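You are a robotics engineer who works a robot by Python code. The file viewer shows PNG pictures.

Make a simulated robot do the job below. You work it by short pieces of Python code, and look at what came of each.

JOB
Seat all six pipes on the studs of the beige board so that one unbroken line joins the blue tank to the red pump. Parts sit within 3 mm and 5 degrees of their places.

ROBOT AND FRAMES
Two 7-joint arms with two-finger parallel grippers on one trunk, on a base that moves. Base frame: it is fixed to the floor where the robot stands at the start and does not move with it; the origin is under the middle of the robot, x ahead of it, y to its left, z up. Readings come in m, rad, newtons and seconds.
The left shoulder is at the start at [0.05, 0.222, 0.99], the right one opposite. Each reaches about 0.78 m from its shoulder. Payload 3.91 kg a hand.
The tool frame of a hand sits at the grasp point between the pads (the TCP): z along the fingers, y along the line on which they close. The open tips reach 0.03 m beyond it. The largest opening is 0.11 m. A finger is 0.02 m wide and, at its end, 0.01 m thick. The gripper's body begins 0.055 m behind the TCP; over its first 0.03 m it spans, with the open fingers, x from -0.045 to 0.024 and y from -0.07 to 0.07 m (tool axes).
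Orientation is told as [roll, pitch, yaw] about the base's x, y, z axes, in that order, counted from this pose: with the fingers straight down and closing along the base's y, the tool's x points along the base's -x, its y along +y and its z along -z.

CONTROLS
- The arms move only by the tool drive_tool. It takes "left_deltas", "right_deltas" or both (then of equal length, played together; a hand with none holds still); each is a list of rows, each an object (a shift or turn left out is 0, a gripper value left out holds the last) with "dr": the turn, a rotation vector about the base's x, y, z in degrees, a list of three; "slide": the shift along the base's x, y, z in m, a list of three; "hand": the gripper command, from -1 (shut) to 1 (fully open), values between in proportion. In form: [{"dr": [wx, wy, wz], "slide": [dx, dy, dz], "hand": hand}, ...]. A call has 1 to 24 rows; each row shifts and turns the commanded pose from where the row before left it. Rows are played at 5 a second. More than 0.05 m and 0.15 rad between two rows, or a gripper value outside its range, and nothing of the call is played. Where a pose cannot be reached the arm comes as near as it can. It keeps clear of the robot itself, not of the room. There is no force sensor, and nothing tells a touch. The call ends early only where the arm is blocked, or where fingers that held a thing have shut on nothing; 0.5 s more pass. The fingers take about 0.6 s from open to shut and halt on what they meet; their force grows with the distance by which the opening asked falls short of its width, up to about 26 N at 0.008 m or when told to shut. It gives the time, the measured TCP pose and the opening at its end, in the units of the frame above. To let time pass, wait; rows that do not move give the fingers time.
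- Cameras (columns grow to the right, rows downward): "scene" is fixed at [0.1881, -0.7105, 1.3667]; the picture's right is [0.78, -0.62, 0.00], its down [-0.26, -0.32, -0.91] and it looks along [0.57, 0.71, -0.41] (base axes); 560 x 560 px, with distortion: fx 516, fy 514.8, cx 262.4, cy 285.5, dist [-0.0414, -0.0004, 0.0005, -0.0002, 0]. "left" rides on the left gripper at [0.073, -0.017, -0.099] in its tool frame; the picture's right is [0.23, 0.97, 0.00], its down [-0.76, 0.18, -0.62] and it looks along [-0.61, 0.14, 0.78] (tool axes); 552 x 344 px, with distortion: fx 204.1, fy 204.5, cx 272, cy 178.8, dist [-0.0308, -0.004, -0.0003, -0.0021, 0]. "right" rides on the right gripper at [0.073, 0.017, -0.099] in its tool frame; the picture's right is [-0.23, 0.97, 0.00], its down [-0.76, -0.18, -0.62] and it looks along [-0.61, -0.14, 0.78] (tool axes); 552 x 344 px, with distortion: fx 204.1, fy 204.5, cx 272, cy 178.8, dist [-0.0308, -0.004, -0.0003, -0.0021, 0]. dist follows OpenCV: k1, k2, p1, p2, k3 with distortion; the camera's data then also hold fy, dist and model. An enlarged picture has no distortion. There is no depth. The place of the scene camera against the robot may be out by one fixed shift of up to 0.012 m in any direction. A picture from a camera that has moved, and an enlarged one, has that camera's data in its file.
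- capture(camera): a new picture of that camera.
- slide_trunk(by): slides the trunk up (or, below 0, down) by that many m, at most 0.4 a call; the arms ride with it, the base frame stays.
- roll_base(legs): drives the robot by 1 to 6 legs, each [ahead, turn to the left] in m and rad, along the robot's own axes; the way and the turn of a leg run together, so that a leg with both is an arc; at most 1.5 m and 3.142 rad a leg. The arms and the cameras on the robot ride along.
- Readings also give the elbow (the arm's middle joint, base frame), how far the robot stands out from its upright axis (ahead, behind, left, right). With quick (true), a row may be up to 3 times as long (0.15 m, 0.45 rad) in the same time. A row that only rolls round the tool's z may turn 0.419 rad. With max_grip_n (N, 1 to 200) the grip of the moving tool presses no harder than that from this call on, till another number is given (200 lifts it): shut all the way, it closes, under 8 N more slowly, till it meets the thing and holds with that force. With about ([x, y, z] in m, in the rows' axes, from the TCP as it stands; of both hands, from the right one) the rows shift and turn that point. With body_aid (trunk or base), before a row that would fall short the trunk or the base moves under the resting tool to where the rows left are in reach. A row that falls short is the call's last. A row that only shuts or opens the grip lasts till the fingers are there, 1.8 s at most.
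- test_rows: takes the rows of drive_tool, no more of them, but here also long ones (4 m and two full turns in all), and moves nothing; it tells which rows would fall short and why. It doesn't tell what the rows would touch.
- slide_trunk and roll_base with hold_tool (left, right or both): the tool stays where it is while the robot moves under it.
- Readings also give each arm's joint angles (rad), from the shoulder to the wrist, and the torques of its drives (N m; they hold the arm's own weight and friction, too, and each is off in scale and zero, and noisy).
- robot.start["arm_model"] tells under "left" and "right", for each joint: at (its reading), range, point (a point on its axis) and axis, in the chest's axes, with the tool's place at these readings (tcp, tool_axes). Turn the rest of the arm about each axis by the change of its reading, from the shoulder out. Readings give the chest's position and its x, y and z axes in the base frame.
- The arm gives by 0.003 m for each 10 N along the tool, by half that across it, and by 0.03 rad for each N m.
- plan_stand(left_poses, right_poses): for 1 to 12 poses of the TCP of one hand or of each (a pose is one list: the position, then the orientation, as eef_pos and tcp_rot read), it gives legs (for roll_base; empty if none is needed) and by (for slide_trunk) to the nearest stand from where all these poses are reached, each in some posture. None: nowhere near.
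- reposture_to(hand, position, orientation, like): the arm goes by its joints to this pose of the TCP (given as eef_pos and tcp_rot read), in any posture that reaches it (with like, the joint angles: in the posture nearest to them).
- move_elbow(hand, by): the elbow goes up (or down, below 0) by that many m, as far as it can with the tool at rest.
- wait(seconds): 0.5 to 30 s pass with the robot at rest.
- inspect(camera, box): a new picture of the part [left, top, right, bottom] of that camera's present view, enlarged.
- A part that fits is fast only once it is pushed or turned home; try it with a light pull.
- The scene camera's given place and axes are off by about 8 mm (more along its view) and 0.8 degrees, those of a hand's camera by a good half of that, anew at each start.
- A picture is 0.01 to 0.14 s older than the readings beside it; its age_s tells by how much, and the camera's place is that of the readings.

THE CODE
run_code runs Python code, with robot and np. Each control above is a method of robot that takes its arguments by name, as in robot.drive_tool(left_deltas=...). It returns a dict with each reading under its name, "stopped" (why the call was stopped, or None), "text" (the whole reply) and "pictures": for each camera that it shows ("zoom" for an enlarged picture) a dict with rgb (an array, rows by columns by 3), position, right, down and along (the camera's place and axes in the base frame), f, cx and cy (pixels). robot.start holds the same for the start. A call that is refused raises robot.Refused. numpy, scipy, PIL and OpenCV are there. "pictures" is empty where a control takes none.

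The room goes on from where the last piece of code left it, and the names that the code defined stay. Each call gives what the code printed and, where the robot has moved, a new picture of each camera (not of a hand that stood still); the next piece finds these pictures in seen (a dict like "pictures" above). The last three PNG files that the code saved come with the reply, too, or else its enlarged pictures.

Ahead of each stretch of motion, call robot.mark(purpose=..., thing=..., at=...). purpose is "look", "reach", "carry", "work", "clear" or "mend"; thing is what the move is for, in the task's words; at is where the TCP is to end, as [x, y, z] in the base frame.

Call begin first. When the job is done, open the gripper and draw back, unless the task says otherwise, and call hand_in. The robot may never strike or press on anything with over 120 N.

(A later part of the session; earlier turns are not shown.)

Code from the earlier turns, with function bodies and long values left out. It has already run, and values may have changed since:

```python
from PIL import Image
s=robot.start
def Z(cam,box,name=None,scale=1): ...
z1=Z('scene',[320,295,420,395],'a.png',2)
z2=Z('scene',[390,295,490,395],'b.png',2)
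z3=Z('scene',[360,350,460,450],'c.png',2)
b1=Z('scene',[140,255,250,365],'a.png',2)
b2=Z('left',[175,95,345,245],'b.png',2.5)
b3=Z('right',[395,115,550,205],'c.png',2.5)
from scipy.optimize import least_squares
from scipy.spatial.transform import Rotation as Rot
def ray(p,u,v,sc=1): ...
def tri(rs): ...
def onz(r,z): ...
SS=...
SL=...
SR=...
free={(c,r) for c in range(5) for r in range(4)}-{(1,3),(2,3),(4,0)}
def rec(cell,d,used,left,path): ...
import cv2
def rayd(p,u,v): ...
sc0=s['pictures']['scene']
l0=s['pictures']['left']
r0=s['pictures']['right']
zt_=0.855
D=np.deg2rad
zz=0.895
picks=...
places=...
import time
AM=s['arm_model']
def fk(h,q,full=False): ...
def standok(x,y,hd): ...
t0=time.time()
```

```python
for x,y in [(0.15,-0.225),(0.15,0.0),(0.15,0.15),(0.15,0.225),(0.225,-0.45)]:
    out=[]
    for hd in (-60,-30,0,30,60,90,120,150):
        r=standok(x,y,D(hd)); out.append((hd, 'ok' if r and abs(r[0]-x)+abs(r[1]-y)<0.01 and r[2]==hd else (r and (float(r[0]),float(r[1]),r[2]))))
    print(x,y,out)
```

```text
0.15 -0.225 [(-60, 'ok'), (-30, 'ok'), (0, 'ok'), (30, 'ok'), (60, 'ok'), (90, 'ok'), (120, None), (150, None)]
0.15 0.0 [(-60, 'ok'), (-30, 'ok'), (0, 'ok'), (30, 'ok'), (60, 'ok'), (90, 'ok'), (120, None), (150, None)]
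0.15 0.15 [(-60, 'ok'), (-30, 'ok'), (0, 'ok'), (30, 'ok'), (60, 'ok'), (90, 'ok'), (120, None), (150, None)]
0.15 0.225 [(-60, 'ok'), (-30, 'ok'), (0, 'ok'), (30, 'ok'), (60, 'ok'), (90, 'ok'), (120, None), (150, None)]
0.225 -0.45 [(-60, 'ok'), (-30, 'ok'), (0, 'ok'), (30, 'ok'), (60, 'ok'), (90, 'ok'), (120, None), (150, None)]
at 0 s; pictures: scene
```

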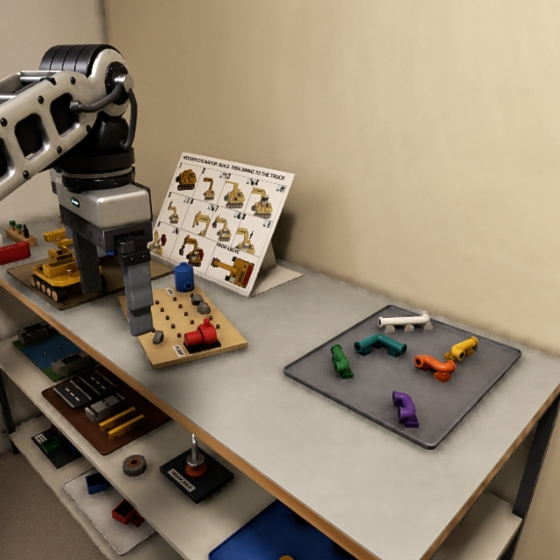

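```python
PITCH=0.04
SEQ={'orange':'RL','green':'SR','yellow':'SL','purple':'LL','white':'SSL','teal':'SRS'}
G=dict(rt=0.008,rf=0.011,tf=0.003,gap=0.0005,h=0.022,rb=0.012,a=0.020,hf=0.009,b=0.013,hb=0.014)
def layout(n):
    # pipe frame: origin first cell, +x toward the second cell
    sq=SEQ[n]; d={'S':(1,0),'L':(0,-1),'R':(0,1)}[sq[0]]; d=np.array(d,float); c=np.zeros(2); out=[]
    for ch in sq:
        e={'S':d,'L':np.array([-d[1],d[0]]),'R':np.array([d[1],-d[0]])}[ch]
        out.append((c.copy(),d.copy(),e.copy())); c=c+e*PITCH; d=e
    return out
TH=np.linspace(0,2*np.pi,40,endpoint=False)
def ring(c,d,r,h):
    nn=np.array([-d[1],d[0]]); return np.c_[c[0]+r*np.cos(TH)*nn[0],c[1]+r*np.cos(TH)*nn[1],h+r*np.sin(TH)]
def solids(n,g=None):
    g=g or G; L=layout(n); S=[]; path=[]
    e0=L[0][0]-L[0][1]*(PITCH/2-g['gap']); e1=L[-1][0]+L[-1][2]*(PITCH/2-g['gap'])
    path.append((e0,L[0][1]))
    for c,d,e in L:
        for a,z0,z1_ in ((g['a'],0,g['hf']),(g['b'],g['hf'],g['hb'])):
            S.append(np.array([[c[0]+i*a/2,c[1]+j*a/2,z] for i in(-1,1) for j in(-1,1) for z in (z0,z1_)]))
        if not np.allclose(d,e):
            cc=c-d*g['rb']+e*g['rb']
            for t in np.linspace(0,np.pi/2,9): path.append((cc+g['rb']*(-e*np.cos(t)+d*np.sin(t)),d*np.cos(t)+e*np.sin(t)))
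    path.append((e1,L[-1][2]))
    for (p,d),(q,e) in zip(path[:-1],path[1:]): S.append(np.r_[ring(p,d,g['rt'],g['h']),ring(q,e,g['rt'],g['h'])])
    S.append(np.r_[ring(e0,L[0][1],g['rf'],g['h']),ring(e0+L[0][1]*g['tf'],L[0][1],g['rf'],g['h'])])
    S.append(np.r_[ring(e1,L[-1][2],g['rf'],g['h']),ring(e1-L[-1][2]*g['tf'],L[-1][2],g['rf'],g['h'])])
    return S
def proj(p,X):
    X=np.atleast_2d(X)-p['position']; z=X@p['along']
    return np.c_[p['cx']+p['f']*(X@p['right'])/z,p['cy']+p.get('fy',p['f'])*(X@p['down'])/z]
def pose4(x,y,z,a): return Rot.from_euler('z',a).as_matrix(),np.array([x,y,z])
def sil(p,S,R,t,ss=2):
    H,W=p['rgb'].shape[:2]; m=np.zeros((H*ss,W*ss),np.uint8)
    for X in S:
        uv=(proj(p,X@R.T+t)+0.5)*ss-0.5
        hh=cv2.convexHull(np.clip(uv*16,-1e6,1e6).round().astype(np.int32)); cv2.fillConvexPoly(m,hh,255,8,4)
    return m
def outline(p,S,R,t):
    # silhouette sample points (3D, pipe frame) and their outward picture normals
    m=cv2.erode(sil(p,S,R,t,2),np.ones((5,5),np.uint8)); H,W=m.shape; Xs=[];Ns=[]; m0=sil(p,S,R,t,2)
    for X in S:
        uv=proj(p,X@R.T+t); idx=cv2.convexHull(uv.astype(np.float32),returnPoints=False)[:,0]; cen=uv[idx].mean(0)
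        for i,j in zip(idx,np.roll(idx,-1)):
            e=uv[j]-uv[i]; l=np.linalg.norm(e)
            if l<0.3: continue
            nn=np.array([e[1],-e[0]])/l
            if nn@(uv[i]-cen)<0: nn=-nn
            k=max(1,int(l/3))
            for w in (np.arange(k)+0.5)/k:
                q=uv[i]+w*e; a=((q+nn*1.2+0.5)*2).astype(int); b=((q+nn*4+0.5)*2).astype(int)
                if 8<a[0]<W-9 and 8<a[1]<H-9 and m0[a[1],a[0]]==0 and m0[b[1],b[0]]==0: Xs.append((X,i,j,w)); Ns.append(nn)
    ids={id(X):k for k,X in enumerate(S)}
    off=np.cumsum([0]+[len(X) for X in S])
    I=np.array([off[ids[id(X)]]+i for X,i,j,w in Xs],int);J=np.array([off[ids[id(X)]]+j for X,i,j,w in Xs],int);Wt=np.array([w for X,i,j,w in Xs])
    return I,J,Wt,np.array(Ns)
from scipy.ndimage import map_coordinates
def chroma(rgb,n):
    f=cv2.GaussianBlur(rgb.astype(np.float32),(0,0),0.7); r,g,b=f[...,0],f[...,1],f[...,2]; sm=r+g+b+30
    return {'orange':(r-g)/sm,'green':(g-r)/sm*1.3,'teal':(g-r)/sm*1.3,'yellow':(g-b)/sm,'purple':(b-g)/sm*1.3,'white':(r+g+b)/1000}[n]
def edges(F,uv,N,rng):
    ts=np.arange(-rng,rng+0.01,0.25); Pq=uv[:,None,:]+N[:,None,:]*ts[None,:,None]
    g=map_coordinates(F,[Pq[...,1]-0.9*N[:,None,1],Pq[...,0]-0.9*N[:,None,0]],order=1,mode='nearest')-map_coordinates(F,[Pq[...,1]+0.9*N[:,None,1],Pq[...,0]+0.9*N[:,None,0]],order=1,mode='nearest')
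    k=(g*(1-0.3*(ts/rng)**2)).argmax(1); st=g[np.arange(len(k)),k]
    return uv+N*ts[k][:,None],st
def overlay(p,items,name,sc=2,pts=None):
    im=cv2.resize(p['rgb'],None,fx=sc,fy=sc,interpolation=cv2.INTER_CUBIC).copy()
    for S,R,t in items:
        cs,_=cv2.findContours(sil(p,S,R,t,sc),cv2.RETR_LIST,cv2.CHAIN_APPROX_NONE); cv2.drawContours(im,cs,-1,(0,255,255),1)
    if pts is not None:
        for u in (proj(p,pts)+0.5)*sc-0.5:
            if abs(u).max()<1e4: cv2.drawMarker(im,tuple(int(round(a)) for a in u),(0,255,0),cv2.MARKER_CROSS,9,1)
    if name: Image.fromarray(im).save(name)
    return im
zt_=0.851
def fc(p,a,b,sg):
    A=onz(ray(p,*a,2),zt_);B=onz(ray(p,*b,2),zt_); e=(B-A)/np.linalg.norm(B-A); return (A+B)/2+sg*0.01*np.array([-e[1],e[0],0]),np.arctan2(e[1],e[0])
def dv(a): return np.array([np.cos(a),np.sin(a),0])
TP={}
c,a=fc(z1,(725,419),(830,415),1); TP['white']=[c[0],c[1],D(-33.3)]
c,a=fc(z1,(250,938),(370,926),1); a-=np.pi/2; c=c-0.04*dv(a); TP['green']=[c[0],c[1],a]
c,a=fc(z1,(496,684),(571,644),1); TP['teal']=[c[0],c[1],a]
c,a=fc(z2,(490,919),(593,978),1); c=c-0.04*dv(a); TP['orange']=[c[0],c[1],a]
c,a=fc(z2,(856,693),(931,658),1); TP['yellow']=[c[0],c[1],a+np.pi]
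c,a=fc(z3,(505,863),(652,866),1); TP['purple']=[c[0],c[1],a+np.pi/2]
SZ={}
for n,(u,v) in dict(white=(405,322),green=(342,362),teal=(381,345),orange=(435,367),yellow=(461,350),purple=(405,409)).items(): SZ[n]=Z('scene',[u-46,v-46,u+46,v+46])
names=list(TP); gk=['rt','rf','tf','gap','h','rb','a','hf']
x=np.r_[np.concatenate([TP[n] for n in names]),zt_,[G[k] for k in gk]]
FF={n:chroma(SZ[n]['rgb'],n) for n in names}
for rng in (8,5,3,3):
    g=dict(G,**dict(zip(gk,x[19:]))); obs=[]
    for i,n in enumerate(names):
        R,t=pose4(x[3*i],x[3*i+1],x[18],x[3*i+2]); S=solids(n,g); I,J,W_,N=outline(SZ[n],S,R,t); A=np.concatenate(S); X=A[I]*(1-W_[:,None])+A[J]*W_[:,None]
        e,st=edges(FF[n],proj(SZ[n],X@R.T+t),N,rng); k=st>0.04; obs.append((I[k],J[k],W_[k],N[k],e[k]))
    def res(x):
        g=dict(G,**dict(zip(gk,x[19:]))); o=[]
        for i,n in enumerate(names):
            I,J,W_,N,e=obs[i]; R,t=pose4(x[3*i],x[3*i+1],x[18],x[3*i+2]); A=np.concatenate(solids(n,g)); X=A[I]*(1-W_[:,None])+A[J]*W_[:,None]
            o.append(((proj(SZ[n],X@R.T+t)-e)*N).sum(1))
        return np.concatenate(o)
    so=least_squares(res,x,loss='soft_l1',f_scale=0.5,x_scale=0.001); x=so.x; print(rng,np.median(abs(so.fun)),len(so.fun))
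G.update(dict(zip(gk,x[19:]))); print({k:round(v*1000,2) for k,v in G.items()},x[18])
ims=[]
for i,n in enumerate(names):
    TP[n]=[x[3*i],x[3*i+1],x[18],x[3*i+2]]; print(n,np.round(TP[n][:3],4),np.rad2deg(TP[n][3]).round(1))
    ims.append(overlay(SZ[n],[(solids(n),*pose4(*TP[n]))],None,2)[280:840,200:920])
Image.fromarray(np.vstack([np.hstack(ims[0:2]),np.hstack(ims[2:4]),np.hstack(ims[4:6])])).save('a.png')
```

```text
8 0.389606589863854 1449
5 0.3798122062442077 1500
3 0.3318455388383083 1497
3 0.2741363039012799 1483
{'rt': np.float64(7.87), 'rf': np.float64(10.19), 'tf': np.float64(3.72), 'gap': np.float64(0.84), 'h': np.float64(18.81), 'rb': np.float64(9.71), 'a': np.float64(19.66), 'hf': np.float64(8.92), 'b': 13.0, 'hb': 14.0} 0.8512967388463135
white [ 0.9561 -0.1546  0.8513] -33.3
green [ 0.7883 -0.177   0.8513] -117.8
teal [ 0.8518 -0.1813  0.8513] 1.2
orange [ 0.8976 -0.2838  0.8513] -96.0
yellow [ 0.9994 -0.3035  0.8513] 173.9
purple [ 0.7523 -0.3626  0.8513] 50.0
at 0 s; pictures: a.png
```

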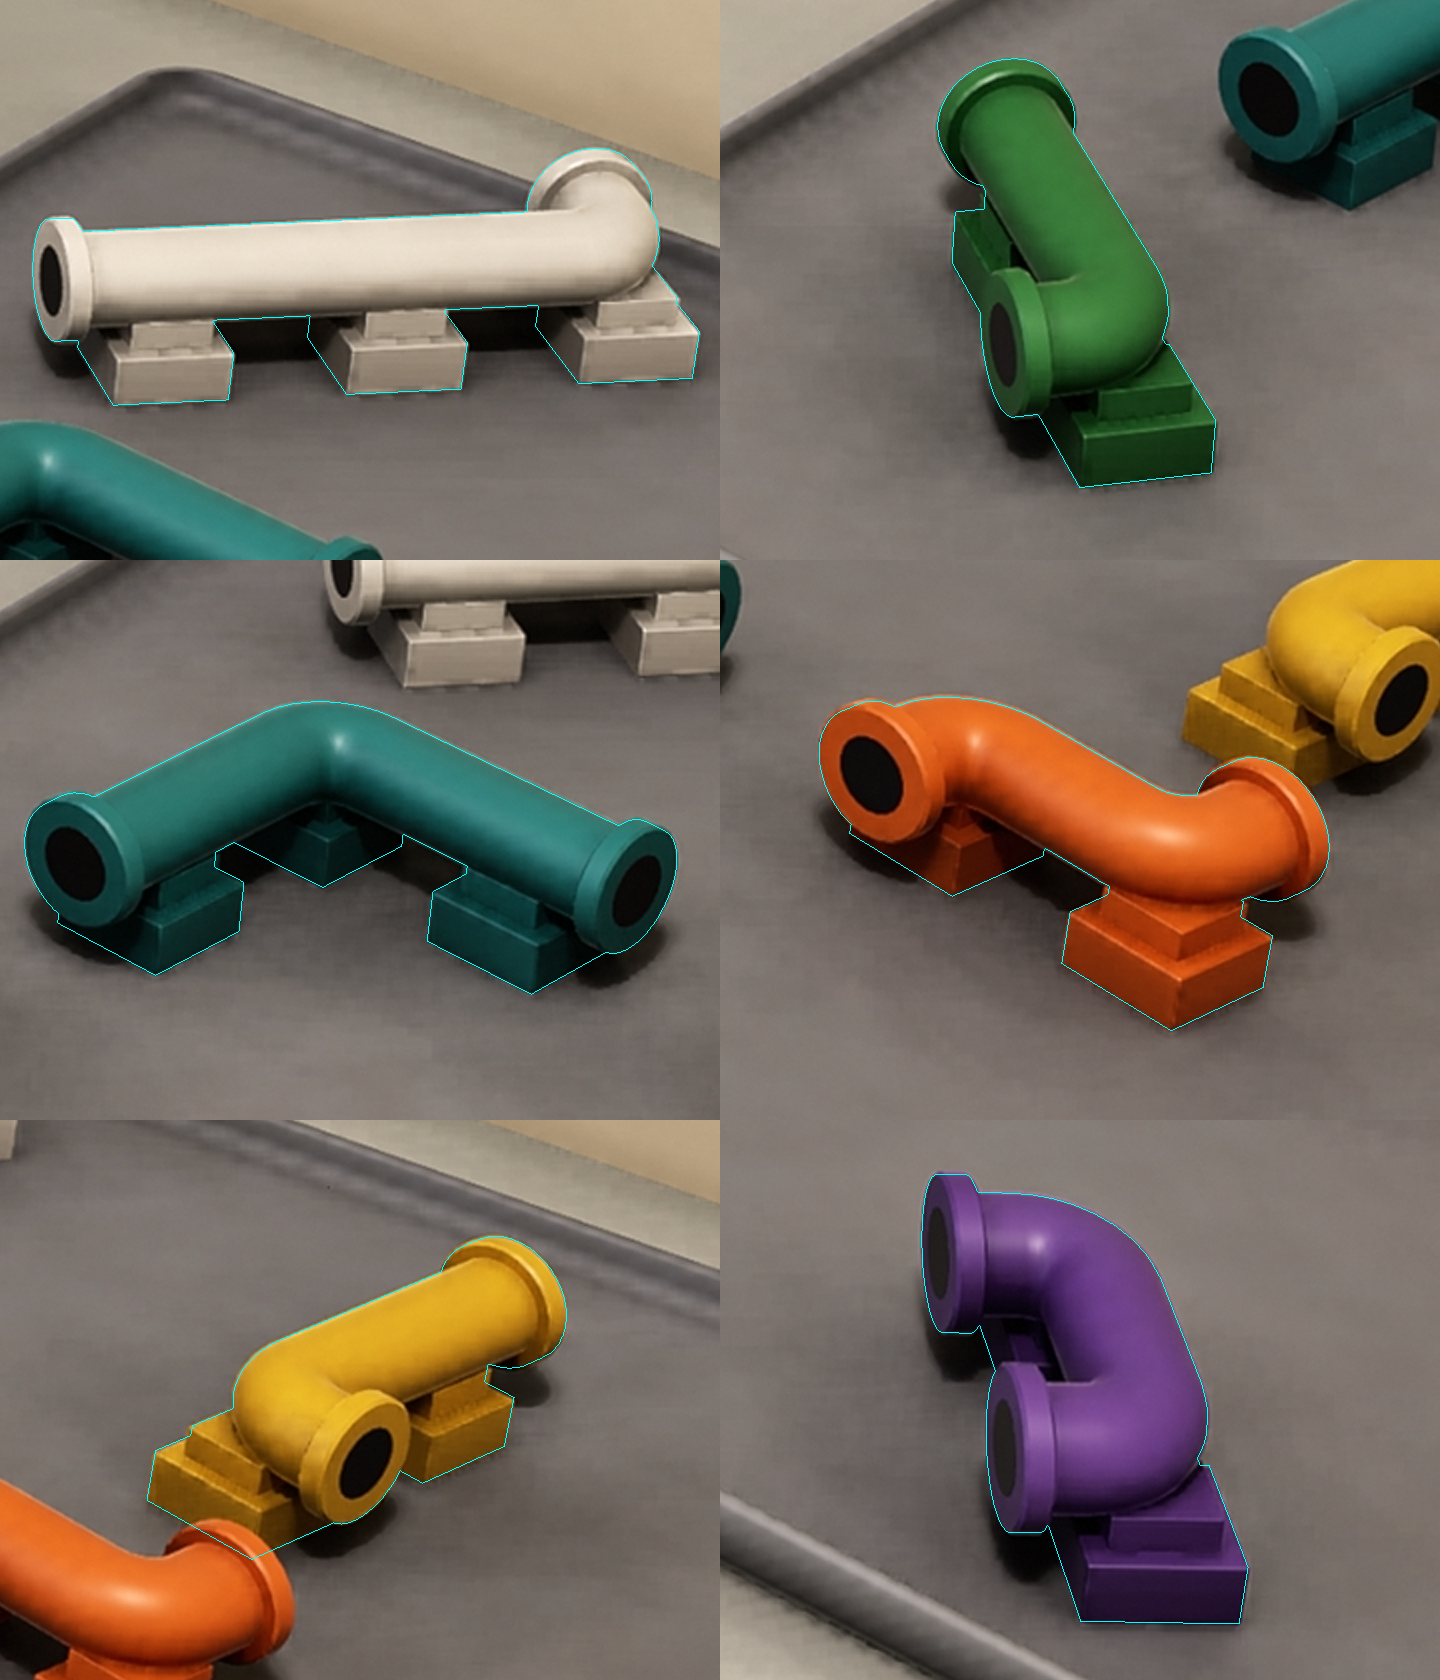

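```python
print('card',onz(rayd(sc0,248,296),0.85).round(3),onz(rayd(sc0,150,255),0.85).round(3))
L0z=Z('left',[5,150,65,200]); 
robot.mark(purpose='reach',thing='pipes on the tray',at=[0.55,0.04,1.24])
a=np.arctan2(-0.19,0.175)
r=robot.roll_base(legs=[[0,float(a)],[float(np.hypot(0.19,0.175)),0],[0,float(D(66)-a)]]); print(r['text'])
if not r['stopped']:
    r=robot.slide_trunk(by=0.09,hold_tool='right'); print(r['text'])
```

```text
card [0.831 0.151 0.85 ] [0.776 0.532 0.85 ]
t: 8.8
left_eef_pos: [0.2616, 0.2767, 1.0901]
left_tcp_rot: [0.0, 0.0, 1.159]
left_grip_width: 0.1099
left_joint angles: [2.155, 0.326, -1.522, 1.119, -1.143, 2.009, -2.239]
left_joint torques: [13.11, -1.09, 5.11, -1.07, -0.06, -0.06, -0.01]
left_elbow: [0.015, 0.1975, 1.1522]
right_eef_pos: [0.5475, 0.0456, 1.1425]
right_tcp_rot: [0.001, 0.0, 1.159]
right_grip_width: 0.11
right_joint angles: [-0.243, 2.555, 0.747, 1.445, 2.52, -1.864, 0.541]
right_joint torques: [8.63, 3.38, 3.33, -3.8, 0.08, 0.03, 0.07]
right_elbow: [0.5696, -0.2247, 1.2322]
trunk travel left (down, up): [-0.232, 0.251]
robot x, y, heading: [0.1772, -0.1939, 1.161]
stands out: [0.511, 0.293, 0.363, 0.45]
chest position: [0.1756, -0.1895, 0.9896]
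chest axes: [[0.3989, 0.917, 0.0001], [-0.917, 0.3989, 0.0002], [0.0001, -0.0002, 1.0]]
t: 10.6
left_eef_pos: [0.2605, 0.2782, 1.1799]
left_tcp_rot: [0.0, 0.0, 1.159]
left_grip_width: 0.1099
left_joint angles: [2.155, 0.326, -1.524, 1.119, -1.143, 2.009, -2.239]
left_joint torques: [12.96, -0.25, 4.81, -0.93, 0.0, -0.15, -0.01]
left_elbow: [0.0164, 0.1945, 1.2404]
right_eef_pos: [0.5473, 0.0459, 1.1422]
right_tcp_rot: [0.001, 0.0, 1.157]
right_grip_width: 0.11
right_joint angles: [-0.258, 2.435, 0.677, 1.761, 2.435, -1.621, 0.634]
right_joint torques: [8.04, 3.73, 3.63, -3.67, -0.04, 0.04, 0.1]
right_elbow: [0.6009, -0.2339, 1.3028]
trunk travel left (down, up): [-0.322, 0.161]
robot x, y, heading: [0.1772, -0.1938, 1.161]
stands out: [0.511, 0.293, 0.363, 0.481]
chest position: [0.1759, -0.1901, 1.08]
chest axes: [[0.3987, 0.9171, 0.0001], [-0.9171, 0.3987, 0.0], [0.0, -0.0001, 1.0]]
at 11 s; pictures: scene, right, left, 077_zoom.png
```

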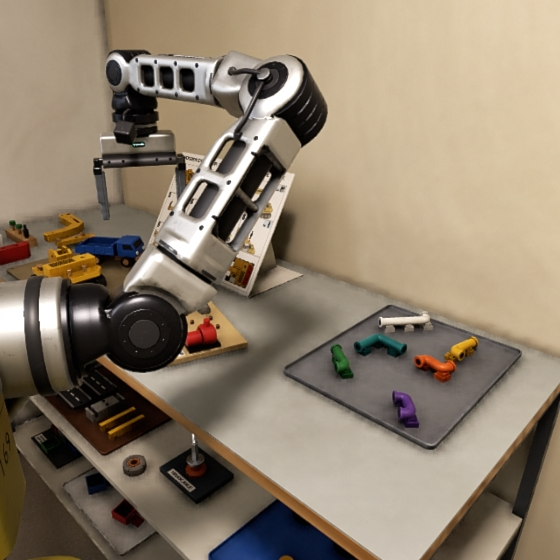

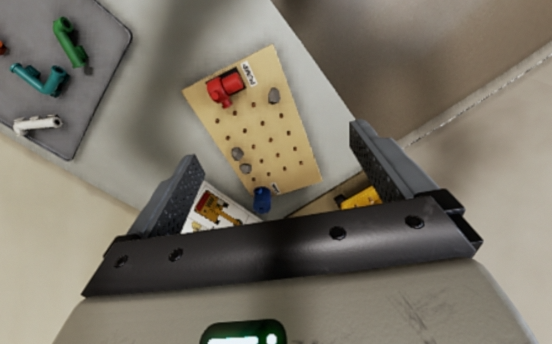

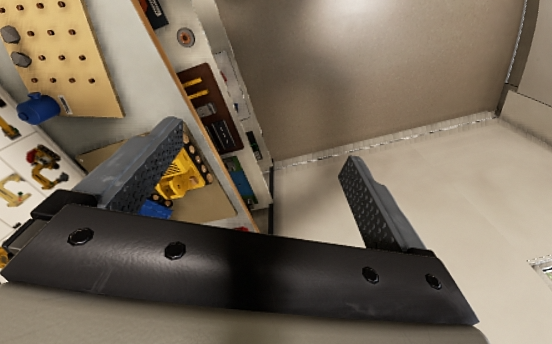

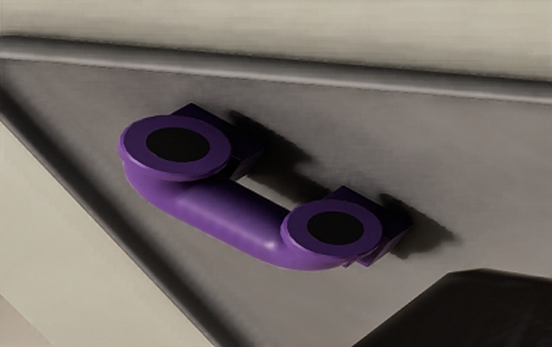

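```python
last=r
SG=dict(r=0.004,h1=0.006,h2=0.008,r2=0.002)
def stud(c,r_,g=None):
    g=g or SG; T=TH[::2]
    return np.concatenate([np.c_[c*PITCH+a*np.cos(T),r_*PITCH+a*np.sin(T),np.full(len(T),z)] for a,z in ((g['r'],0),(g['r'],g['h1']),(g['r2'],g['h2']))])
CELLS=sorted(free)
def studF(rgb): return -np.log(cv2.GaussianBlur(rgb.astype(np.float32),(0,0),0.6)[...,1]+120)
# stud shape from the start scene picture
def fitpts(p,obs,sc,x0):
    def res(x):
        R,t=pose4(*x); X=np.array([[k[0]*PITCH,k[1]*PITCH,0.0037] for k in obs]); return (proj(p,X@R.T+t)-((np.array(list(obs.values()))+0.5)/sc-0.5)).ravel()
    so=least_squares(res,x0,x_scale=0.001); return so.x,np.abs(so.fun).max()
x0=[0.597,0.229,0.863,D(-103)]
for p,o,k in ((b1,SS,2),(b2,SL,2.5),(b3,SR,2.5)): print(fitpts(p,o,k,x0))
xb=fitpts(b1,SS,2,x0)[0]; ks=[k for k in SS if k not in((0,3),(3,3),(4,3))]; sk=list(SG); x=np.r_[xb,[SG[k] for k in sk]]; F=studF(b1['rgb'])
for rng in (3,2,2):
    g=dict(zip(sk,x[4:])); S=[stud(*k,g) for k in ks]; R,t=pose4(*x[:4]); I,J,W_,N=outline(b1,S,R,t); A=np.concatenate(S); X=A[I]*(1-W_[:,None])+A[J]*W_[:,None]; e,st=edges(F,proj(b1,X@R.T+t),N,rng)
    def res(x):
        g=dict(zip(sk,x[4:])); A=np.concatenate([stud(*k,g) for k in ks]); R,t=pose4(*x[:4]); X=A[I]*(1-W_[:,None])+A[J]*W_[:,None]; return ((proj(b1,X@R.T+t)-e)*N).sum(1)
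    so=least_squares(res,x,loss='soft_l1',f_scale=0.4,x_scale=0.001); x=so.x
print(x.round(4),np.median(abs(so.fun)),np.median(st)); SG.update(dict(zip(sk,x[4:])))
v1={'board':Z('right',[205,100,315,190]),'green':Z('right',[35,12,105,72]),'teal':Z('right',[5,55,75,102]),'white':Z('right',[5,103,70,145])}
v1l=Z('left',[5,0,110,95])
print({a:b for a,b in v1['board'].items() if a!='rgb'})
Bp=fitpts(b2,SL,2.5,x0)[0]
ims=[overlay(v1['board'],[([stud(*k) for k in CELLS],*pose4(*Bp))],None,1)]+[overlay(v1[n],[(solids(n),*pose4(*TP[n]))],None,1) for n in ('green','teal','white')]+[overlay(v1l,[([stud(*k) for k in CELLS],*pose4(*Bp))],None,1),overlay(L0z,[(solids('purple'),*pose4(*TP['purple']))],None,1)]
Image.fromarray(np.vstack([np.hstack(ims[0:2]),np.hstack(ims[2:4]),np.hstack(ims[4:6])])).save('a.png')
```

```text
(array([ 0.59920386,  0.23556899,  0.86051275, -1.79408602]), np.float64(0.7432828550731756))
(array([ 0.60031316,  0.23087181,  0.86152746, -1.80351867]), np.float64(0.5984099133119116))
(array([ 0.60507863,  0.2309516 ,  0.85663254, -1.8052109 ]), np.float64(0.41624351319586594))
[ 0.6     0.2374  0.8598 -1.7942  0.0039  0.0063  0.0073  0.0029] 0.2429059477866888 0.44679785
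{'position': array([ 0.5008, -0.0147,  1.2416]), 'right': array([-0.8017,  0.5977,  0.0016]), 'down': array([0.4681, 0.6261, 0.6237]), 'along': array([ 0.3718,  0.5007, -0.7817]), 'f': 782.6, 'cx': 321.7, 'cy': 303.6, 'age_s': 0.044}
at 11 s; pictures: a.png
```

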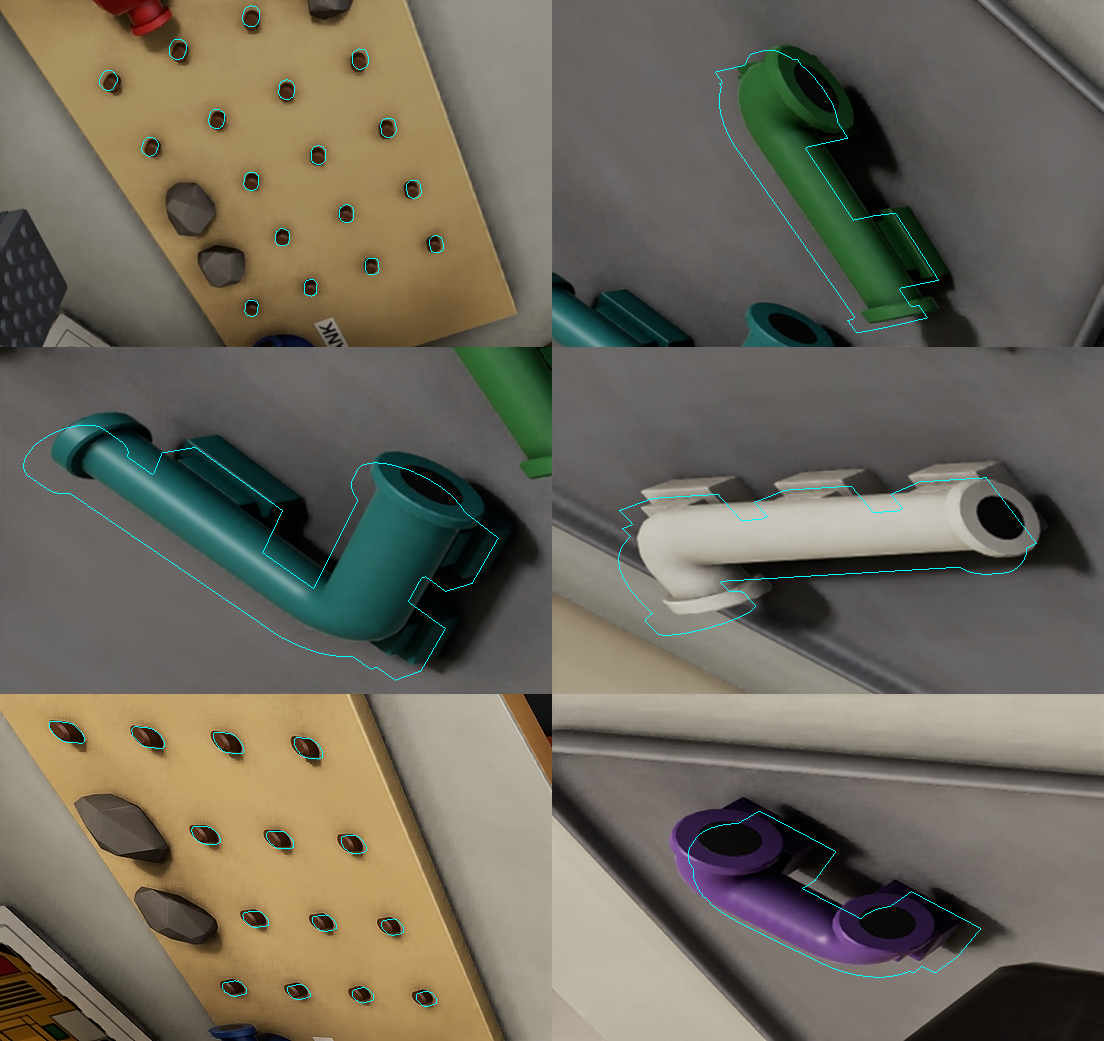

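```python
def corr(p,d):
    # picture p with its camera shifted/turned by d (camera axes)
    Rc=np.c_[p['right'],p['down'],p['along']]; U,_,Vt=np.linalg.svd(Rc); Rc=U@Vt
    R2=Rc@Rot.from_rotvec(d[3:]).as_matrix(); q=dict(p); q.update(position=p['position']+Rc@d[:3],right=R2[:,0],down=R2[:,1],along=R2[:,2]); return q
def feat(p,n): return (studF(p['rgb']),0.12) if n=='board' else (chroma(p['rgb'],n),0.04)
def samples(p,S,R,t,mask=None):
    I,J,W_,N=outline(p,S,R,t); A=np.concatenate(S); X=A[I]*(1-W_[:,None])+A[J]*W_[:,None]
    if mask is not None:
        uv=proj(p,X@R.T+t).round().astype(int); k=mask[uv[:,1].clip(0,mask.shape[0]-1),uv[:,0].clip(0,mask.shape[1]-1)]==0; X=X[k];N=N[k]
    return X,N
def localfit(p,n,R,t,search=30,cells=None,mask=None,rngs=(7,4,2.5,2)):
    S=[stud(*k) for k in (cells or CELLS)] if n=='board' else solids(n); F,thr=feat(p,n)
    X,N=samples(p,S,R,t,mask); uv=proj(p,X@R.T+t); cen=X.mean(0)
    if search:
        Fb=cv2.GaussianBlur(F,(0,0),1.5); best=(-1e9,0,0)
        for du in range(-search,search+1,2):
            for dv_ in range(-search,search+1,2):
                a=uv+[du,dv_]-2*N; b=uv+[du,dv_]+2*N
                sc_=np.clip(map_coordinates(Fb,a.T[::-1],order=1,mode='nearest')-map_coordinates(Fb,b.T[::-1],order=1,mode='nearest'),-3*thr,3*thr).mean()
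                if sc_>best[0]: best=(sc_,du,dv_)
        dep=(R@cen+t-p['position'])@p['along']; t=t+(p['right']*best[1]+p['down']*best[2])*dep/p['f']
    for rng in rngs:
        X,N=samples(p,S,R,t,mask); e,st=edges(F,proj(p,X@R.T+t),N,rng); k=st>thr; n0=len(k); X,N,e=X[k],N[k],e[k]; c0=R@cen+t; Y=X@R.T+t-c0
        def res(x): return np.r_[((proj(p,Y@Rot.from_rotvec(x[3:]).as_matrix().T+c0+x[:3])-e)*N).sum(1),x[:3]/0.01,x[3:]/0.03]
        so=least_squares(res,np.zeros(6),loss='cauchy',f_scale=0.3*rng,x_scale=[.001]*3+[.01]*3); dR=Rot.from_rotvec(so.x[3:]).as_matrix(); R=dR@R; t=dR@(t-c0)+c0+so.x[:3]
    rr=so.fun[:-6]; k=abs(rr)<1.2
    return dict(X=X[k],N=N[k],e=e[k],R=R,t=t,S=S,q=(int(k.sum()),n0,round(float(np.median(abs(rr))),2)))
CAM={c:np.zeros(6) for c in ('scene','left','right')}; VN={}; OBJ={n:np.array(TP[n]) for n in TP}; OBJ['board']=Bp.copy(); SHOTS=[]
def cp(p,cam,view=None): return corr(p,CAM[cam]+VN.get((cam,view),0))
def addshot(p,cam,view,n,**kw):
    q=cp(p,cam,view); o=localfit(q,n,*pose4(*OBJ[n]),**kw); o.update(p=p,cam=cam,view=view,n=n); SHOTS.append(o); print(cam,view,n,o['q'])
    return overlay(q,[(o['S'],o['R'],o['t'])],None,1)
def BA(vs=(0.0006,0.001),verbose=True):
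    views=sorted({(o['cam'],o['view']) for o in SHOTS if o['cam']!='scene'}); cams=list(CAM)
    x0=np.r_[np.concatenate([CAM[c] for c in cams]),OBJ['board'],OBJ['green'][2],np.concatenate([OBJ[n][[0,1,3]] for n in names]),np.concatenate([VN.get(v,np.zeros(6)) for v in views])]
    def un(x):
        C={c:x[6*i:6*i+6] for i,c in enumerate(cams)}; O={'board':x[18:22]}
        for i,n in enumerate(names): O[n]=np.array([x[23+3*i],x[24+3*i],x[22],x[25+3*i]])
        return C,O,{v:x[41+6*i:47+6*i] for i,v in enumerate(views)}
    def res(x,each=False):
        C,O,V=un(x); out=[]
        for o in SHOTS:
            q=corr(o['p'],C[o['cam']]+V.get((o['cam'],o['view']),0)); R,t=pose4(*O[o['n']]); rr=((proj(q,o['X']@R.T+t)-o['e'])*o['N']).sum(1)
            out.append(rr if each else rr*min(1,np.sqrt((60 if o['n']=='board' else 15)/len(rr)))/0.5)
        if each: return out
        out+=[C['scene']/np.r_[[.008]*3,[.012]*3]]+[C[c]/np.r_[[.003]*3,[.006]*3] for c in('left','right')]+[V[v]/np.r_[[vs[0]]*3,[vs[1]]*3] for v in views]
        return np.concatenate(out)
    so=least_squares(res,x0,x_scale=0.001); C,O,V=un(so.x); CAM.update(C);OBJ.update(O);VN.update(V)
    sd=np.sqrt(np.diag(np.linalg.pinv(so.jac.T@so.jac)))
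    print('cost',round(so.cost,1),'rms',[round(float(np.sqrt((a**2).mean())),2) for a in res(so.x,True)])
    print('right cam mm/mrad',(CAM['right']*1000).round(1),'sd',(sd[12:18]*1000).round(1),'board sd',(sd[18:23]*1000).round(1))
    if verbose:
        print('scene',(CAM['scene']*1000).round(1),'left',(CAM['left']*1000).round(1))
        for v in views: print(v,(VN[v]*1000).round(1))
    for n in OBJ: print(n,OBJ[n][:3].round(4),np.rad2deg(OBJ[n][3]).round(2))
for n in names: addshot(SZ[n],'scene',0,n,search=0)
addshot(b1,'scene',0,'board',cells=ks,search=20)
ims=[addshot(b2,'left',0,'board',search=6),addshot(b3,'right',0,'board',cells=list(SR),search=14),addshot(L0z,'left',0,'purple'),addshot(v1l,'left',1,'board',search=8)]
for n in v1: ims.append(addshot(v1[n],'right',1,n,search=8 if n=='board' else 30))
def sheet(ims,name='a.png',k=2):
    ims=list(ims)
    while len(ims)%k: ims.append(ims[0]*0)
    Image.fromarray(np.vstack([np.hstack(ims[i:i+k]) for i in range(0,len(ims),k)])).save(name)
sheet(ims); BA()
```

```text
scene 0 white (280, 322, 0.25)
scene 0 green (185, 189, 0.25)
scene 0 teal (290, 308, 0.24)
scene 0 orange (258, 274, 0.25)
scene 0 yellow (169, 193, 0.23)
scene 0 purple (238, 241, 0.25)
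scene 0 board (270, 270, 0.01)
left 0 board (380, 380, 0.01)
right 0 board (366, 366, 0.25)
left 0 purple (272, 291, 0.23)
left 1 board (380, 380, 0.24)
right 1 board (380, 382, 0.02)
right 1 green (259, 307, 0.45)
right 1 teal (356, 457, 0.25)
right 1 white (303, 389, 0.26)
cost 122.5 rms [0.49, 0.41, 0.51, 0.49, 0.61, 0.39, 0.18, 0.16, 0.25, 0.51, 0.24, 0.2, 0.59, 0.64, 0.74]
right cam mm/mrad [-0.3  2.4 -3.3  4.1 -1.4 -3.8] sd [0.8 1.6 1.8 1.2 2.3 2.8] board sd [1.  1.4 2.1 3.5 2.1]
scene [-1.6  8.7  0.8  4.5  6.3  2.4] left [ 2.1  1.9  5.3  7.  -3.5 -2.8]
('left', 0) [-0.1  0.2 -0.2 -0.3 -0.4  0.5]
('left', 1) [ 0.2 -0.1  0.5  0.4  0.3 -0.6]
('right', 0) [ 0.1  0.1  0.1 -0.3  0.4 -0.3]
('right', 1) [-0.1 -0.  -0.2  0.4 -0.4  0.2]
white [ 0.9584 -0.1594  0.8473] -33.53
green [ 0.7896 -0.1813  0.8473] -118.29
teal [ 0.8532 -0.1859  0.8473] 0.91
orange [ 0.898  -0.2888  0.8473] -96.39
yellow [ 1.0001 -0.3088  0.8473] 173.71
purple [ 0.7518 -0.3669  0.8473] 49.7
board [0.6033 0.2318 0.8576] -103.23
at 11 s; pictures: a.png
```

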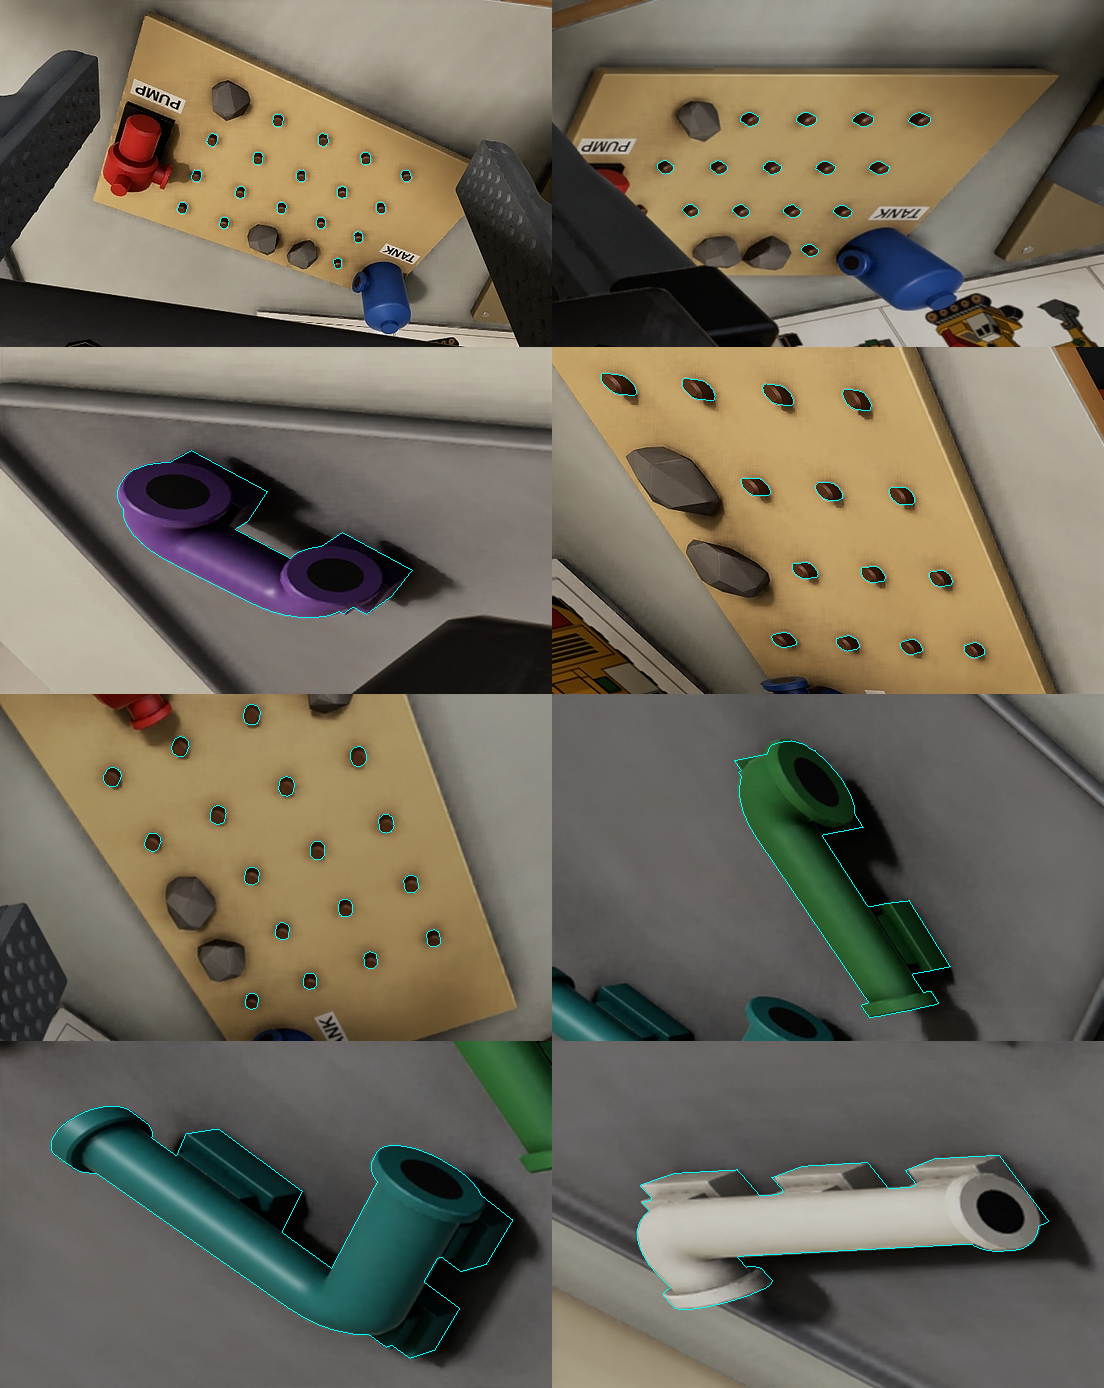

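```python
R0=np.diag([-1.,1,-1])
def toolR(rot): return Rot.from_euler('xyz',rot).as_matrix()@R0
def cur(r=None):
    r=r or last; return toolR(r['right_tcp_rot']),np.array(r['right_eef_pos'])
for rr,p in ((s,r0),(last,v1['board'])):
    R,t=cur(rr); print(((p['position']-t)@R).round(4),(np.c_[p['right'],p['down'],p['along']].T@R).round(4).tolist())
f1=Z('right',[130,135,250,240]); f2=Z('right',[320,105,450,215])
R,t=cur()
pts=np.array([[x,y,z] for x in(-0.01,0.01) for y in(-0.055,0.055) for z in (0.03,0.02,0.0)]+[[0.01,y,0.03] for y in(-.065,.065)])@R.T+t
sheet([overlay(cp(f,'right'),[],None,2,pts) for f in (f1,f2)],k=1)
```

```text
[ 0.0742  0.019  -0.0998] [[-0.2317, 0.9727, 0.0009], [-0.7615, -0.1808, -0.6224], [-0.6053, -0.145, 0.7827]]
[ 0.0742  0.0183 -0.0994] [[-0.2249, 0.9744, -0.0006], [-0.7615, -0.1762, -0.6239], [-0.6079, -0.1399, 0.7816]]
at 11 s; pictures: a.png
```

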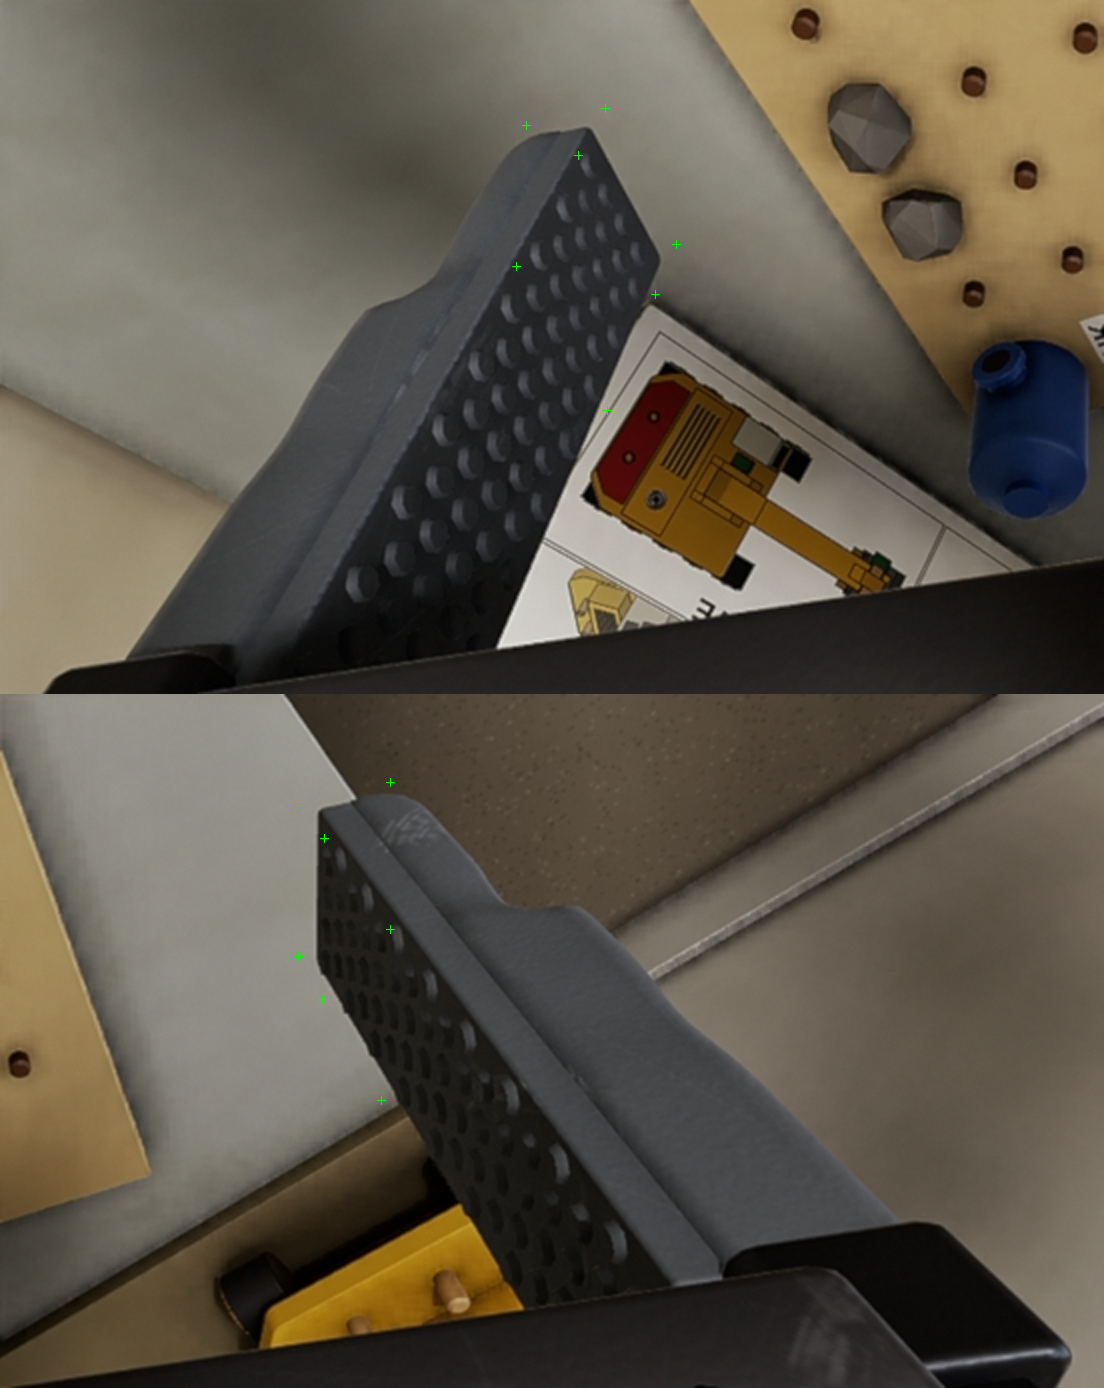

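```python
def camR(p): return np.c_[p['right'],p['down'],p['along']]
# nominal mount of the right camera in the tool frame
Rm=np.array([[-0.2285,0.9735,0],[-0.7614,-0.1787,-0.6232],[-0.6067,-0.1424,0.7821]]).T; U,_,Vt=np.linalg.svd(Rm); Rm=U@Vt; tm=np.array([0.073,0.017,-0.099])
def intool(p,d=None):
    q=dict(p); q.update(position=tm,right=Rm[:,0],down=Rm[:,1],along=Rm[:,2]); return corr(q,CAM['right'] if d is None else d)
TIP=[(f1,(1,-1),(588,127)),(f1,(-1,-1),(661,261)),(f2,(1,1),(319,117)),(f2,(-1,1),(318,268))]
for d in (np.zeros(6),CAM['right']):
    def res(x): return np.concatenate([proj(intool(p,d),[x[0]+a*x[3],x[1]+b*0.055,x[2]])[0]-((np.array(uv)+.5)/2-.5) for p,(a,b),uv in TIP])
    so=least_squares(res,[0,0,0.03,0.01],x_scale=0.001); print((so.x*1000).round(2),so.fun.round(1))
for rr in (s,last):
    P_,Rt=fk('right',rr['right_joint angles']); Cx=np.array(rr['chest axes']).T
    print((Cx@P_+rr['chest position']).round(4),Rot.from_matrix(Cx@Rt@R0).as_euler('xyz').round(4),rr['right_eef_pos'],rr['right_tcp_rot'])
def TR(yaw,lean=0): return Rot.from_euler('z',yaw).as_matrix()@Rot.from_euler('y',-lean).as_matrix()@R0
def mkrows(poses,start):
    R,t=start; rows=[]
    for R2,t2,h in poses:
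        row={'slide':(t2-t).tolist(),'dr':np.rad2deg(Rot.from_matrix(R2@R.T).as_rotvec()).tolist()}
        if h is not None: row['hand']=float(h)
        rows.append(row); R,t=R2,t2
    return rows
def H(w): return float(np.clip(w/0.055-1,-1,1))
def slerp(Ra,Rb,u): return Rot.from_rotvec(Rot.from_matrix(Rb@Ra.T).as_rotvec()*u).as_matrix()@Ra
def ease(n,ramp=3):
    v=np.minimum(1,np.minimum(np.arange(n)+0.7,n-np.arange(n)-0.4)/ramp); return np.cumsum(v)/v.sum()
def line(start,goal,n,hand=None,ramp=2):
    return [(slerp(start[0],goal[0],u),start[1]+(goal[1]-start[1])*u,hand) for u in ease(n,ramp)]
Rp,tp=pose4(*OBJ['orange']); g=Rp@[0.02,0,0.034]+tp
goal=(TR(OBJ['orange'][3]+np.pi/2),g+[0,0,0.05]); print(goal[1])
rows=mkrows(line(cur(),goal,15,H(0.08),3),cur())
print(robot.test_rows(right_deltas=rows)['text'])
for n,off,yw,ls in (('white',[0.04,0,0.04],np.pi,(0,-6,-12)),('yellow',[0.014,0,0.04],np.pi,(0,6,12))):
    Rp,tp=pose4(*OBJ[n])
    for l in ls:
        g2=Rp@off+tp; R2=TR(OBJ[n][3]+yw,D(l))
        print(n,l,robot.test_rows(right_deltas=mkrows([(R2,g2+[0,0,0.05],None),(R2,g2,None)],cur()))['text'])
```

```text
[-0.03 -0.71 28.02  9.51] [ 0.3  1.3  0.1  0.3 -0.2 -1.2 -0.1 -0.3]
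[ 0.8  -1.08 24.19  9.49] [ 0.3  0.5 -0.3 -0.4 -0.1 -0.5  0.   0.5]
[ 0.3644 -0.2474  1.1432] [ 0.0008 -0.0006 -0.0005] [0.3648, -0.2474, 1.1435] [0.001, -0.001, 0.002]
[0.547  0.0455 1.1429] [ 1.7000e-03 -8.0000e-04  1.1596e+00] [0.5473, 0.0459, 1.1422] [0.001, 0.0, 1.157]
[ 0.8958005  -0.30866499  0.93128844]
every row is in reach
white 0 right hand would fall short: row 1, 2 (row 1: joint 1 at its end (1 is at the shoulder); short by 0.012 m and 0.035 rad; no clear posture reaches the last pose from here; it does with the base 0.2 m ahead and 0.0 to the left; it does with the tool turned by [0.052, -0.262, 0.0] rad about the base axes; with body_aid the robot looks for a place from which the rows are in reach)
white -6 every row is in reach
white -12 every row is in reach
yellow 0 right hand would fall short: row 1, 2 (row 1: the arm is stretched; short by 0.009 m and 0.017 rad; no clear posture reaches the last pose from here; it does with the tool turned by [-0.035, -0.262, 0.0] rad about the base axes; with body_aid the robot looks for a place from which the rows are in reach)
yellow 6 every row is in reach
yellow 12 every row is in reach
at 11 s; pictures: scene
```

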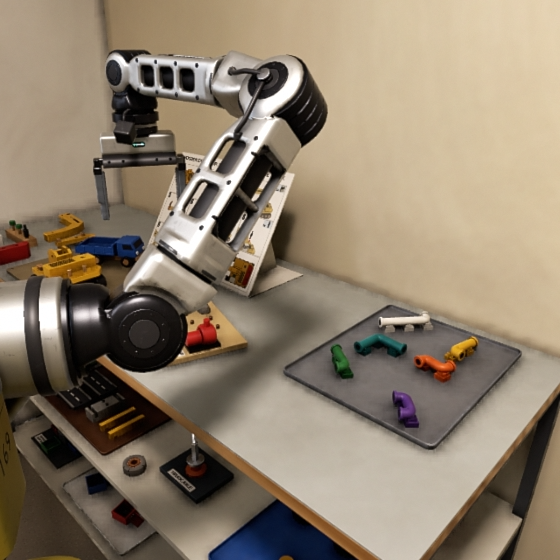

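```python
TIPP=np.array([0.029,0.0095])
def BA(vs=(0.0008,0.002),verbose=False):
    views=sorted({(o['cam'],o['view']) for o in SHOTS if o['cam']!='scene'}); cams=list(CAM)
    x0=np.r_[np.concatenate([CAM[c] for c in cams]),OBJ['board'],OBJ['green'][2],np.concatenate([OBJ[n][[0,1,3]] for n in names]),np.concatenate([VN.get(v,np.zeros(6)) for v in views]),TIPP]
    def un(x):
        C={c:x[6*i:6*i+6] for i,c in enumerate(cams)}; O={'board':x[18:22]}
        for i,n in enumerate(names): O[n]=np.array([x[23+3*i],x[24+3*i],x[22],x[25+3*i]])
        return C,O,{v:x[41+6*i:47+6*i] for i,v in enumerate(views)}
    def res(x,each=False):
        C,O,V=un(x); out=[]
        for o in SHOTS:
            q=corr(o['p'],C[o['cam']]+V.get((o['cam'],o['view']),0)); R,t=pose4(*O[o['n']]); rr=((proj(q,o['X']@R.T+t)-o['e'])*o['N']).sum(1)
            out.append(rr if each else rr*min(1,np.sqrt((40 if o['n']=='board' else 8)/len(rr)))/0.5)
        if each: return out
        out+=[C['scene']/np.r_[[.008]*3,[.012]*3]]+[C[c]/np.r_[[.003]*3,[.006]*3] for c in('left','right')]+[V[v]/np.r_[[vs[0]]*3,[vs[1]]*3] for v in views]
        out+=[(proj(intool(p,C['right']),[a*x[-1],b*0.055,x[-2]])[0]-((np.array(uv)+.5)/2-.5))/0.8 for p,(a,b),uv in TIP]+[[(x[-2]-0.0295)/0.001]]
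        return np.concatenate(out)
    so=least_squares(res,x0,x_scale=0.001,max_nfev=6); C,O,V=un(so.x); CAM.update(C);OBJ.update(O);VN.update(V); TIPP[:]=so.x[-2:]
    sd=np.sqrt(np.diag(np.linalg.pinv(so.jac.T@so.jac)))
    print('cost',round(so.cost,1),'rms',[round(float(np.sqrt((a**2).mean())),2) for a in res(so.x,True)],'tip',TIPP.round(4))
    print('right cam mm/mrad',(CAM['right']*1000).round(1),'sd',(sd[12:18]*1000).round(1),'board sd',(sd[18:23]*1000).round(1))
    for v in (views if verbose else views[-1:]): print(v,(VN[v]*1000).round(1))
    for n in OBJ: print(n,OBJ[n][:3].round(4),np.rad2deg(OBJ[n][3]).round(2))
BA(verbose=True)
CMD=cur(); LOG=[]
def go(poses,**kw):
    global CMD,last
    r=robot.drive_tool(right_deltas=mkrows(poses,CMD),**kw); last=r; CMD=(poses[-1][0],poses[-1][1].copy()); LOG.append((CMD,r))
    R,t=cur(); print('t',r['t'],'stopped',r['stopped'],'pos',t,'err mm',((t-CMD[1])*1000).round(1),'mrad',(Rot.from_matrix(R@CMD[0].T).as_rotvec()*1000).round(1),'grip',r['right_grip_width'])
    print(' q',r['right_joint angles'],'tau',r['right_joint torques'],'elbow',r['right_elbow'],'chest',r['chest position'])
    if r['stopped'] or 'short' in r['text']: print(r['text'])
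    return r
Rp,tp=pose4(*OBJ['orange']); g=Rp@[0.02,0,0.034]+tp
goal=(TR(OBJ['orange'][3]+np.pi/2),g+[0,0,0.045])
def bez(start,goal,c1,c2,n,hand=None,ramp=3,rot=(0.0,0.95)):
    u=np.linspace(0,1,400)[:,None]; Pp=(1-u)**3*start[1]+3*u*(1-u)**2*c1+3*u*u*(1-u)*c2+u**3*goal[1]
    sl=np.r_[0,np.cumsum(np.linalg.norm(np.diff(Pp,axis=0),axis=1))]; sl/=sl[-1]; out=[]
    for e in ease(n,ramp):
        w=np.clip((e-rot[0])/(rot[1]-rot[0]),0,1); out.append((slerp(start[0],goal[0],w),np.array([np.interp(e,sl,Pp[:,i]) for i in range(3)]),hand))
    return out
ps=bez(CMD,goal,CMD[1]+[0.12,-0.12,-0.04],goal[1]+[-0.03,0.03,0.08],16,H(0.08))
robot.mark(purpose='reach',thing='orange pipe',at=g.tolist())
r=go(ps)
```

```text
cost 74.7 rms [0.49, 0.41, 0.51, 0.49, 0.61, 0.39, 0.17, 0.16, 0.25, 0.51, 0.24, 0.2, 0.59, 0.64, 0.74] tip [0.0286 0.0095]
right cam mm/mrad [ 0.8  0.1  0.3  4.  -0.  -4.2] sd [0.3 0.6 0.7 1.8 1.7 1.3] board sd [0.8 0.7 1.1 1.9 1.2]
('left', 0) [ 0.  -0.  -0.2  0.1 -0.5  0.5]
('left', 1) [ 0.2  0.   0.7  0.6  0.2 -0.9]
('right', 0) [-0.2 -0.   0.  -0.2  0.4 -0.8]
('right', 1) [-0.4  0.3 -0.5  0.3 -1.1 -0.4]
white [ 0.9584 -0.158   0.8435] -33.47
green [ 0.7896 -0.1801  0.8435] -118.23
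teal [ 0.8532 -0.1846  0.8435] 0.98
orange [ 0.8982 -0.2874  0.8435] -96.32
yellow [ 1.0002 -0.3074  0.8435] 173.77
purple [ 0.752  -0.3657  0.8435] 49.76
board [0.6028 0.2328 0.8539] -103.16
t 14.3 stopped None pos [ 0.8958 -0.3082  0.9228] err mm [-0.1 -0.9  0.3] mrad [-4.   0.4  4.3] grip 0.08
 q [0.784, 1.984, -1.15, 1.216, 1.957, -1.386, 0.527] tau [1.17, 10.24, 4.66, -2.26, -0.03, 0.07, 0.03] elbow [0.6272, -0.4041, 1.1577] chest [0.1758, -0.19, 1.0805]
at 14 s; pictures: scene, right
```

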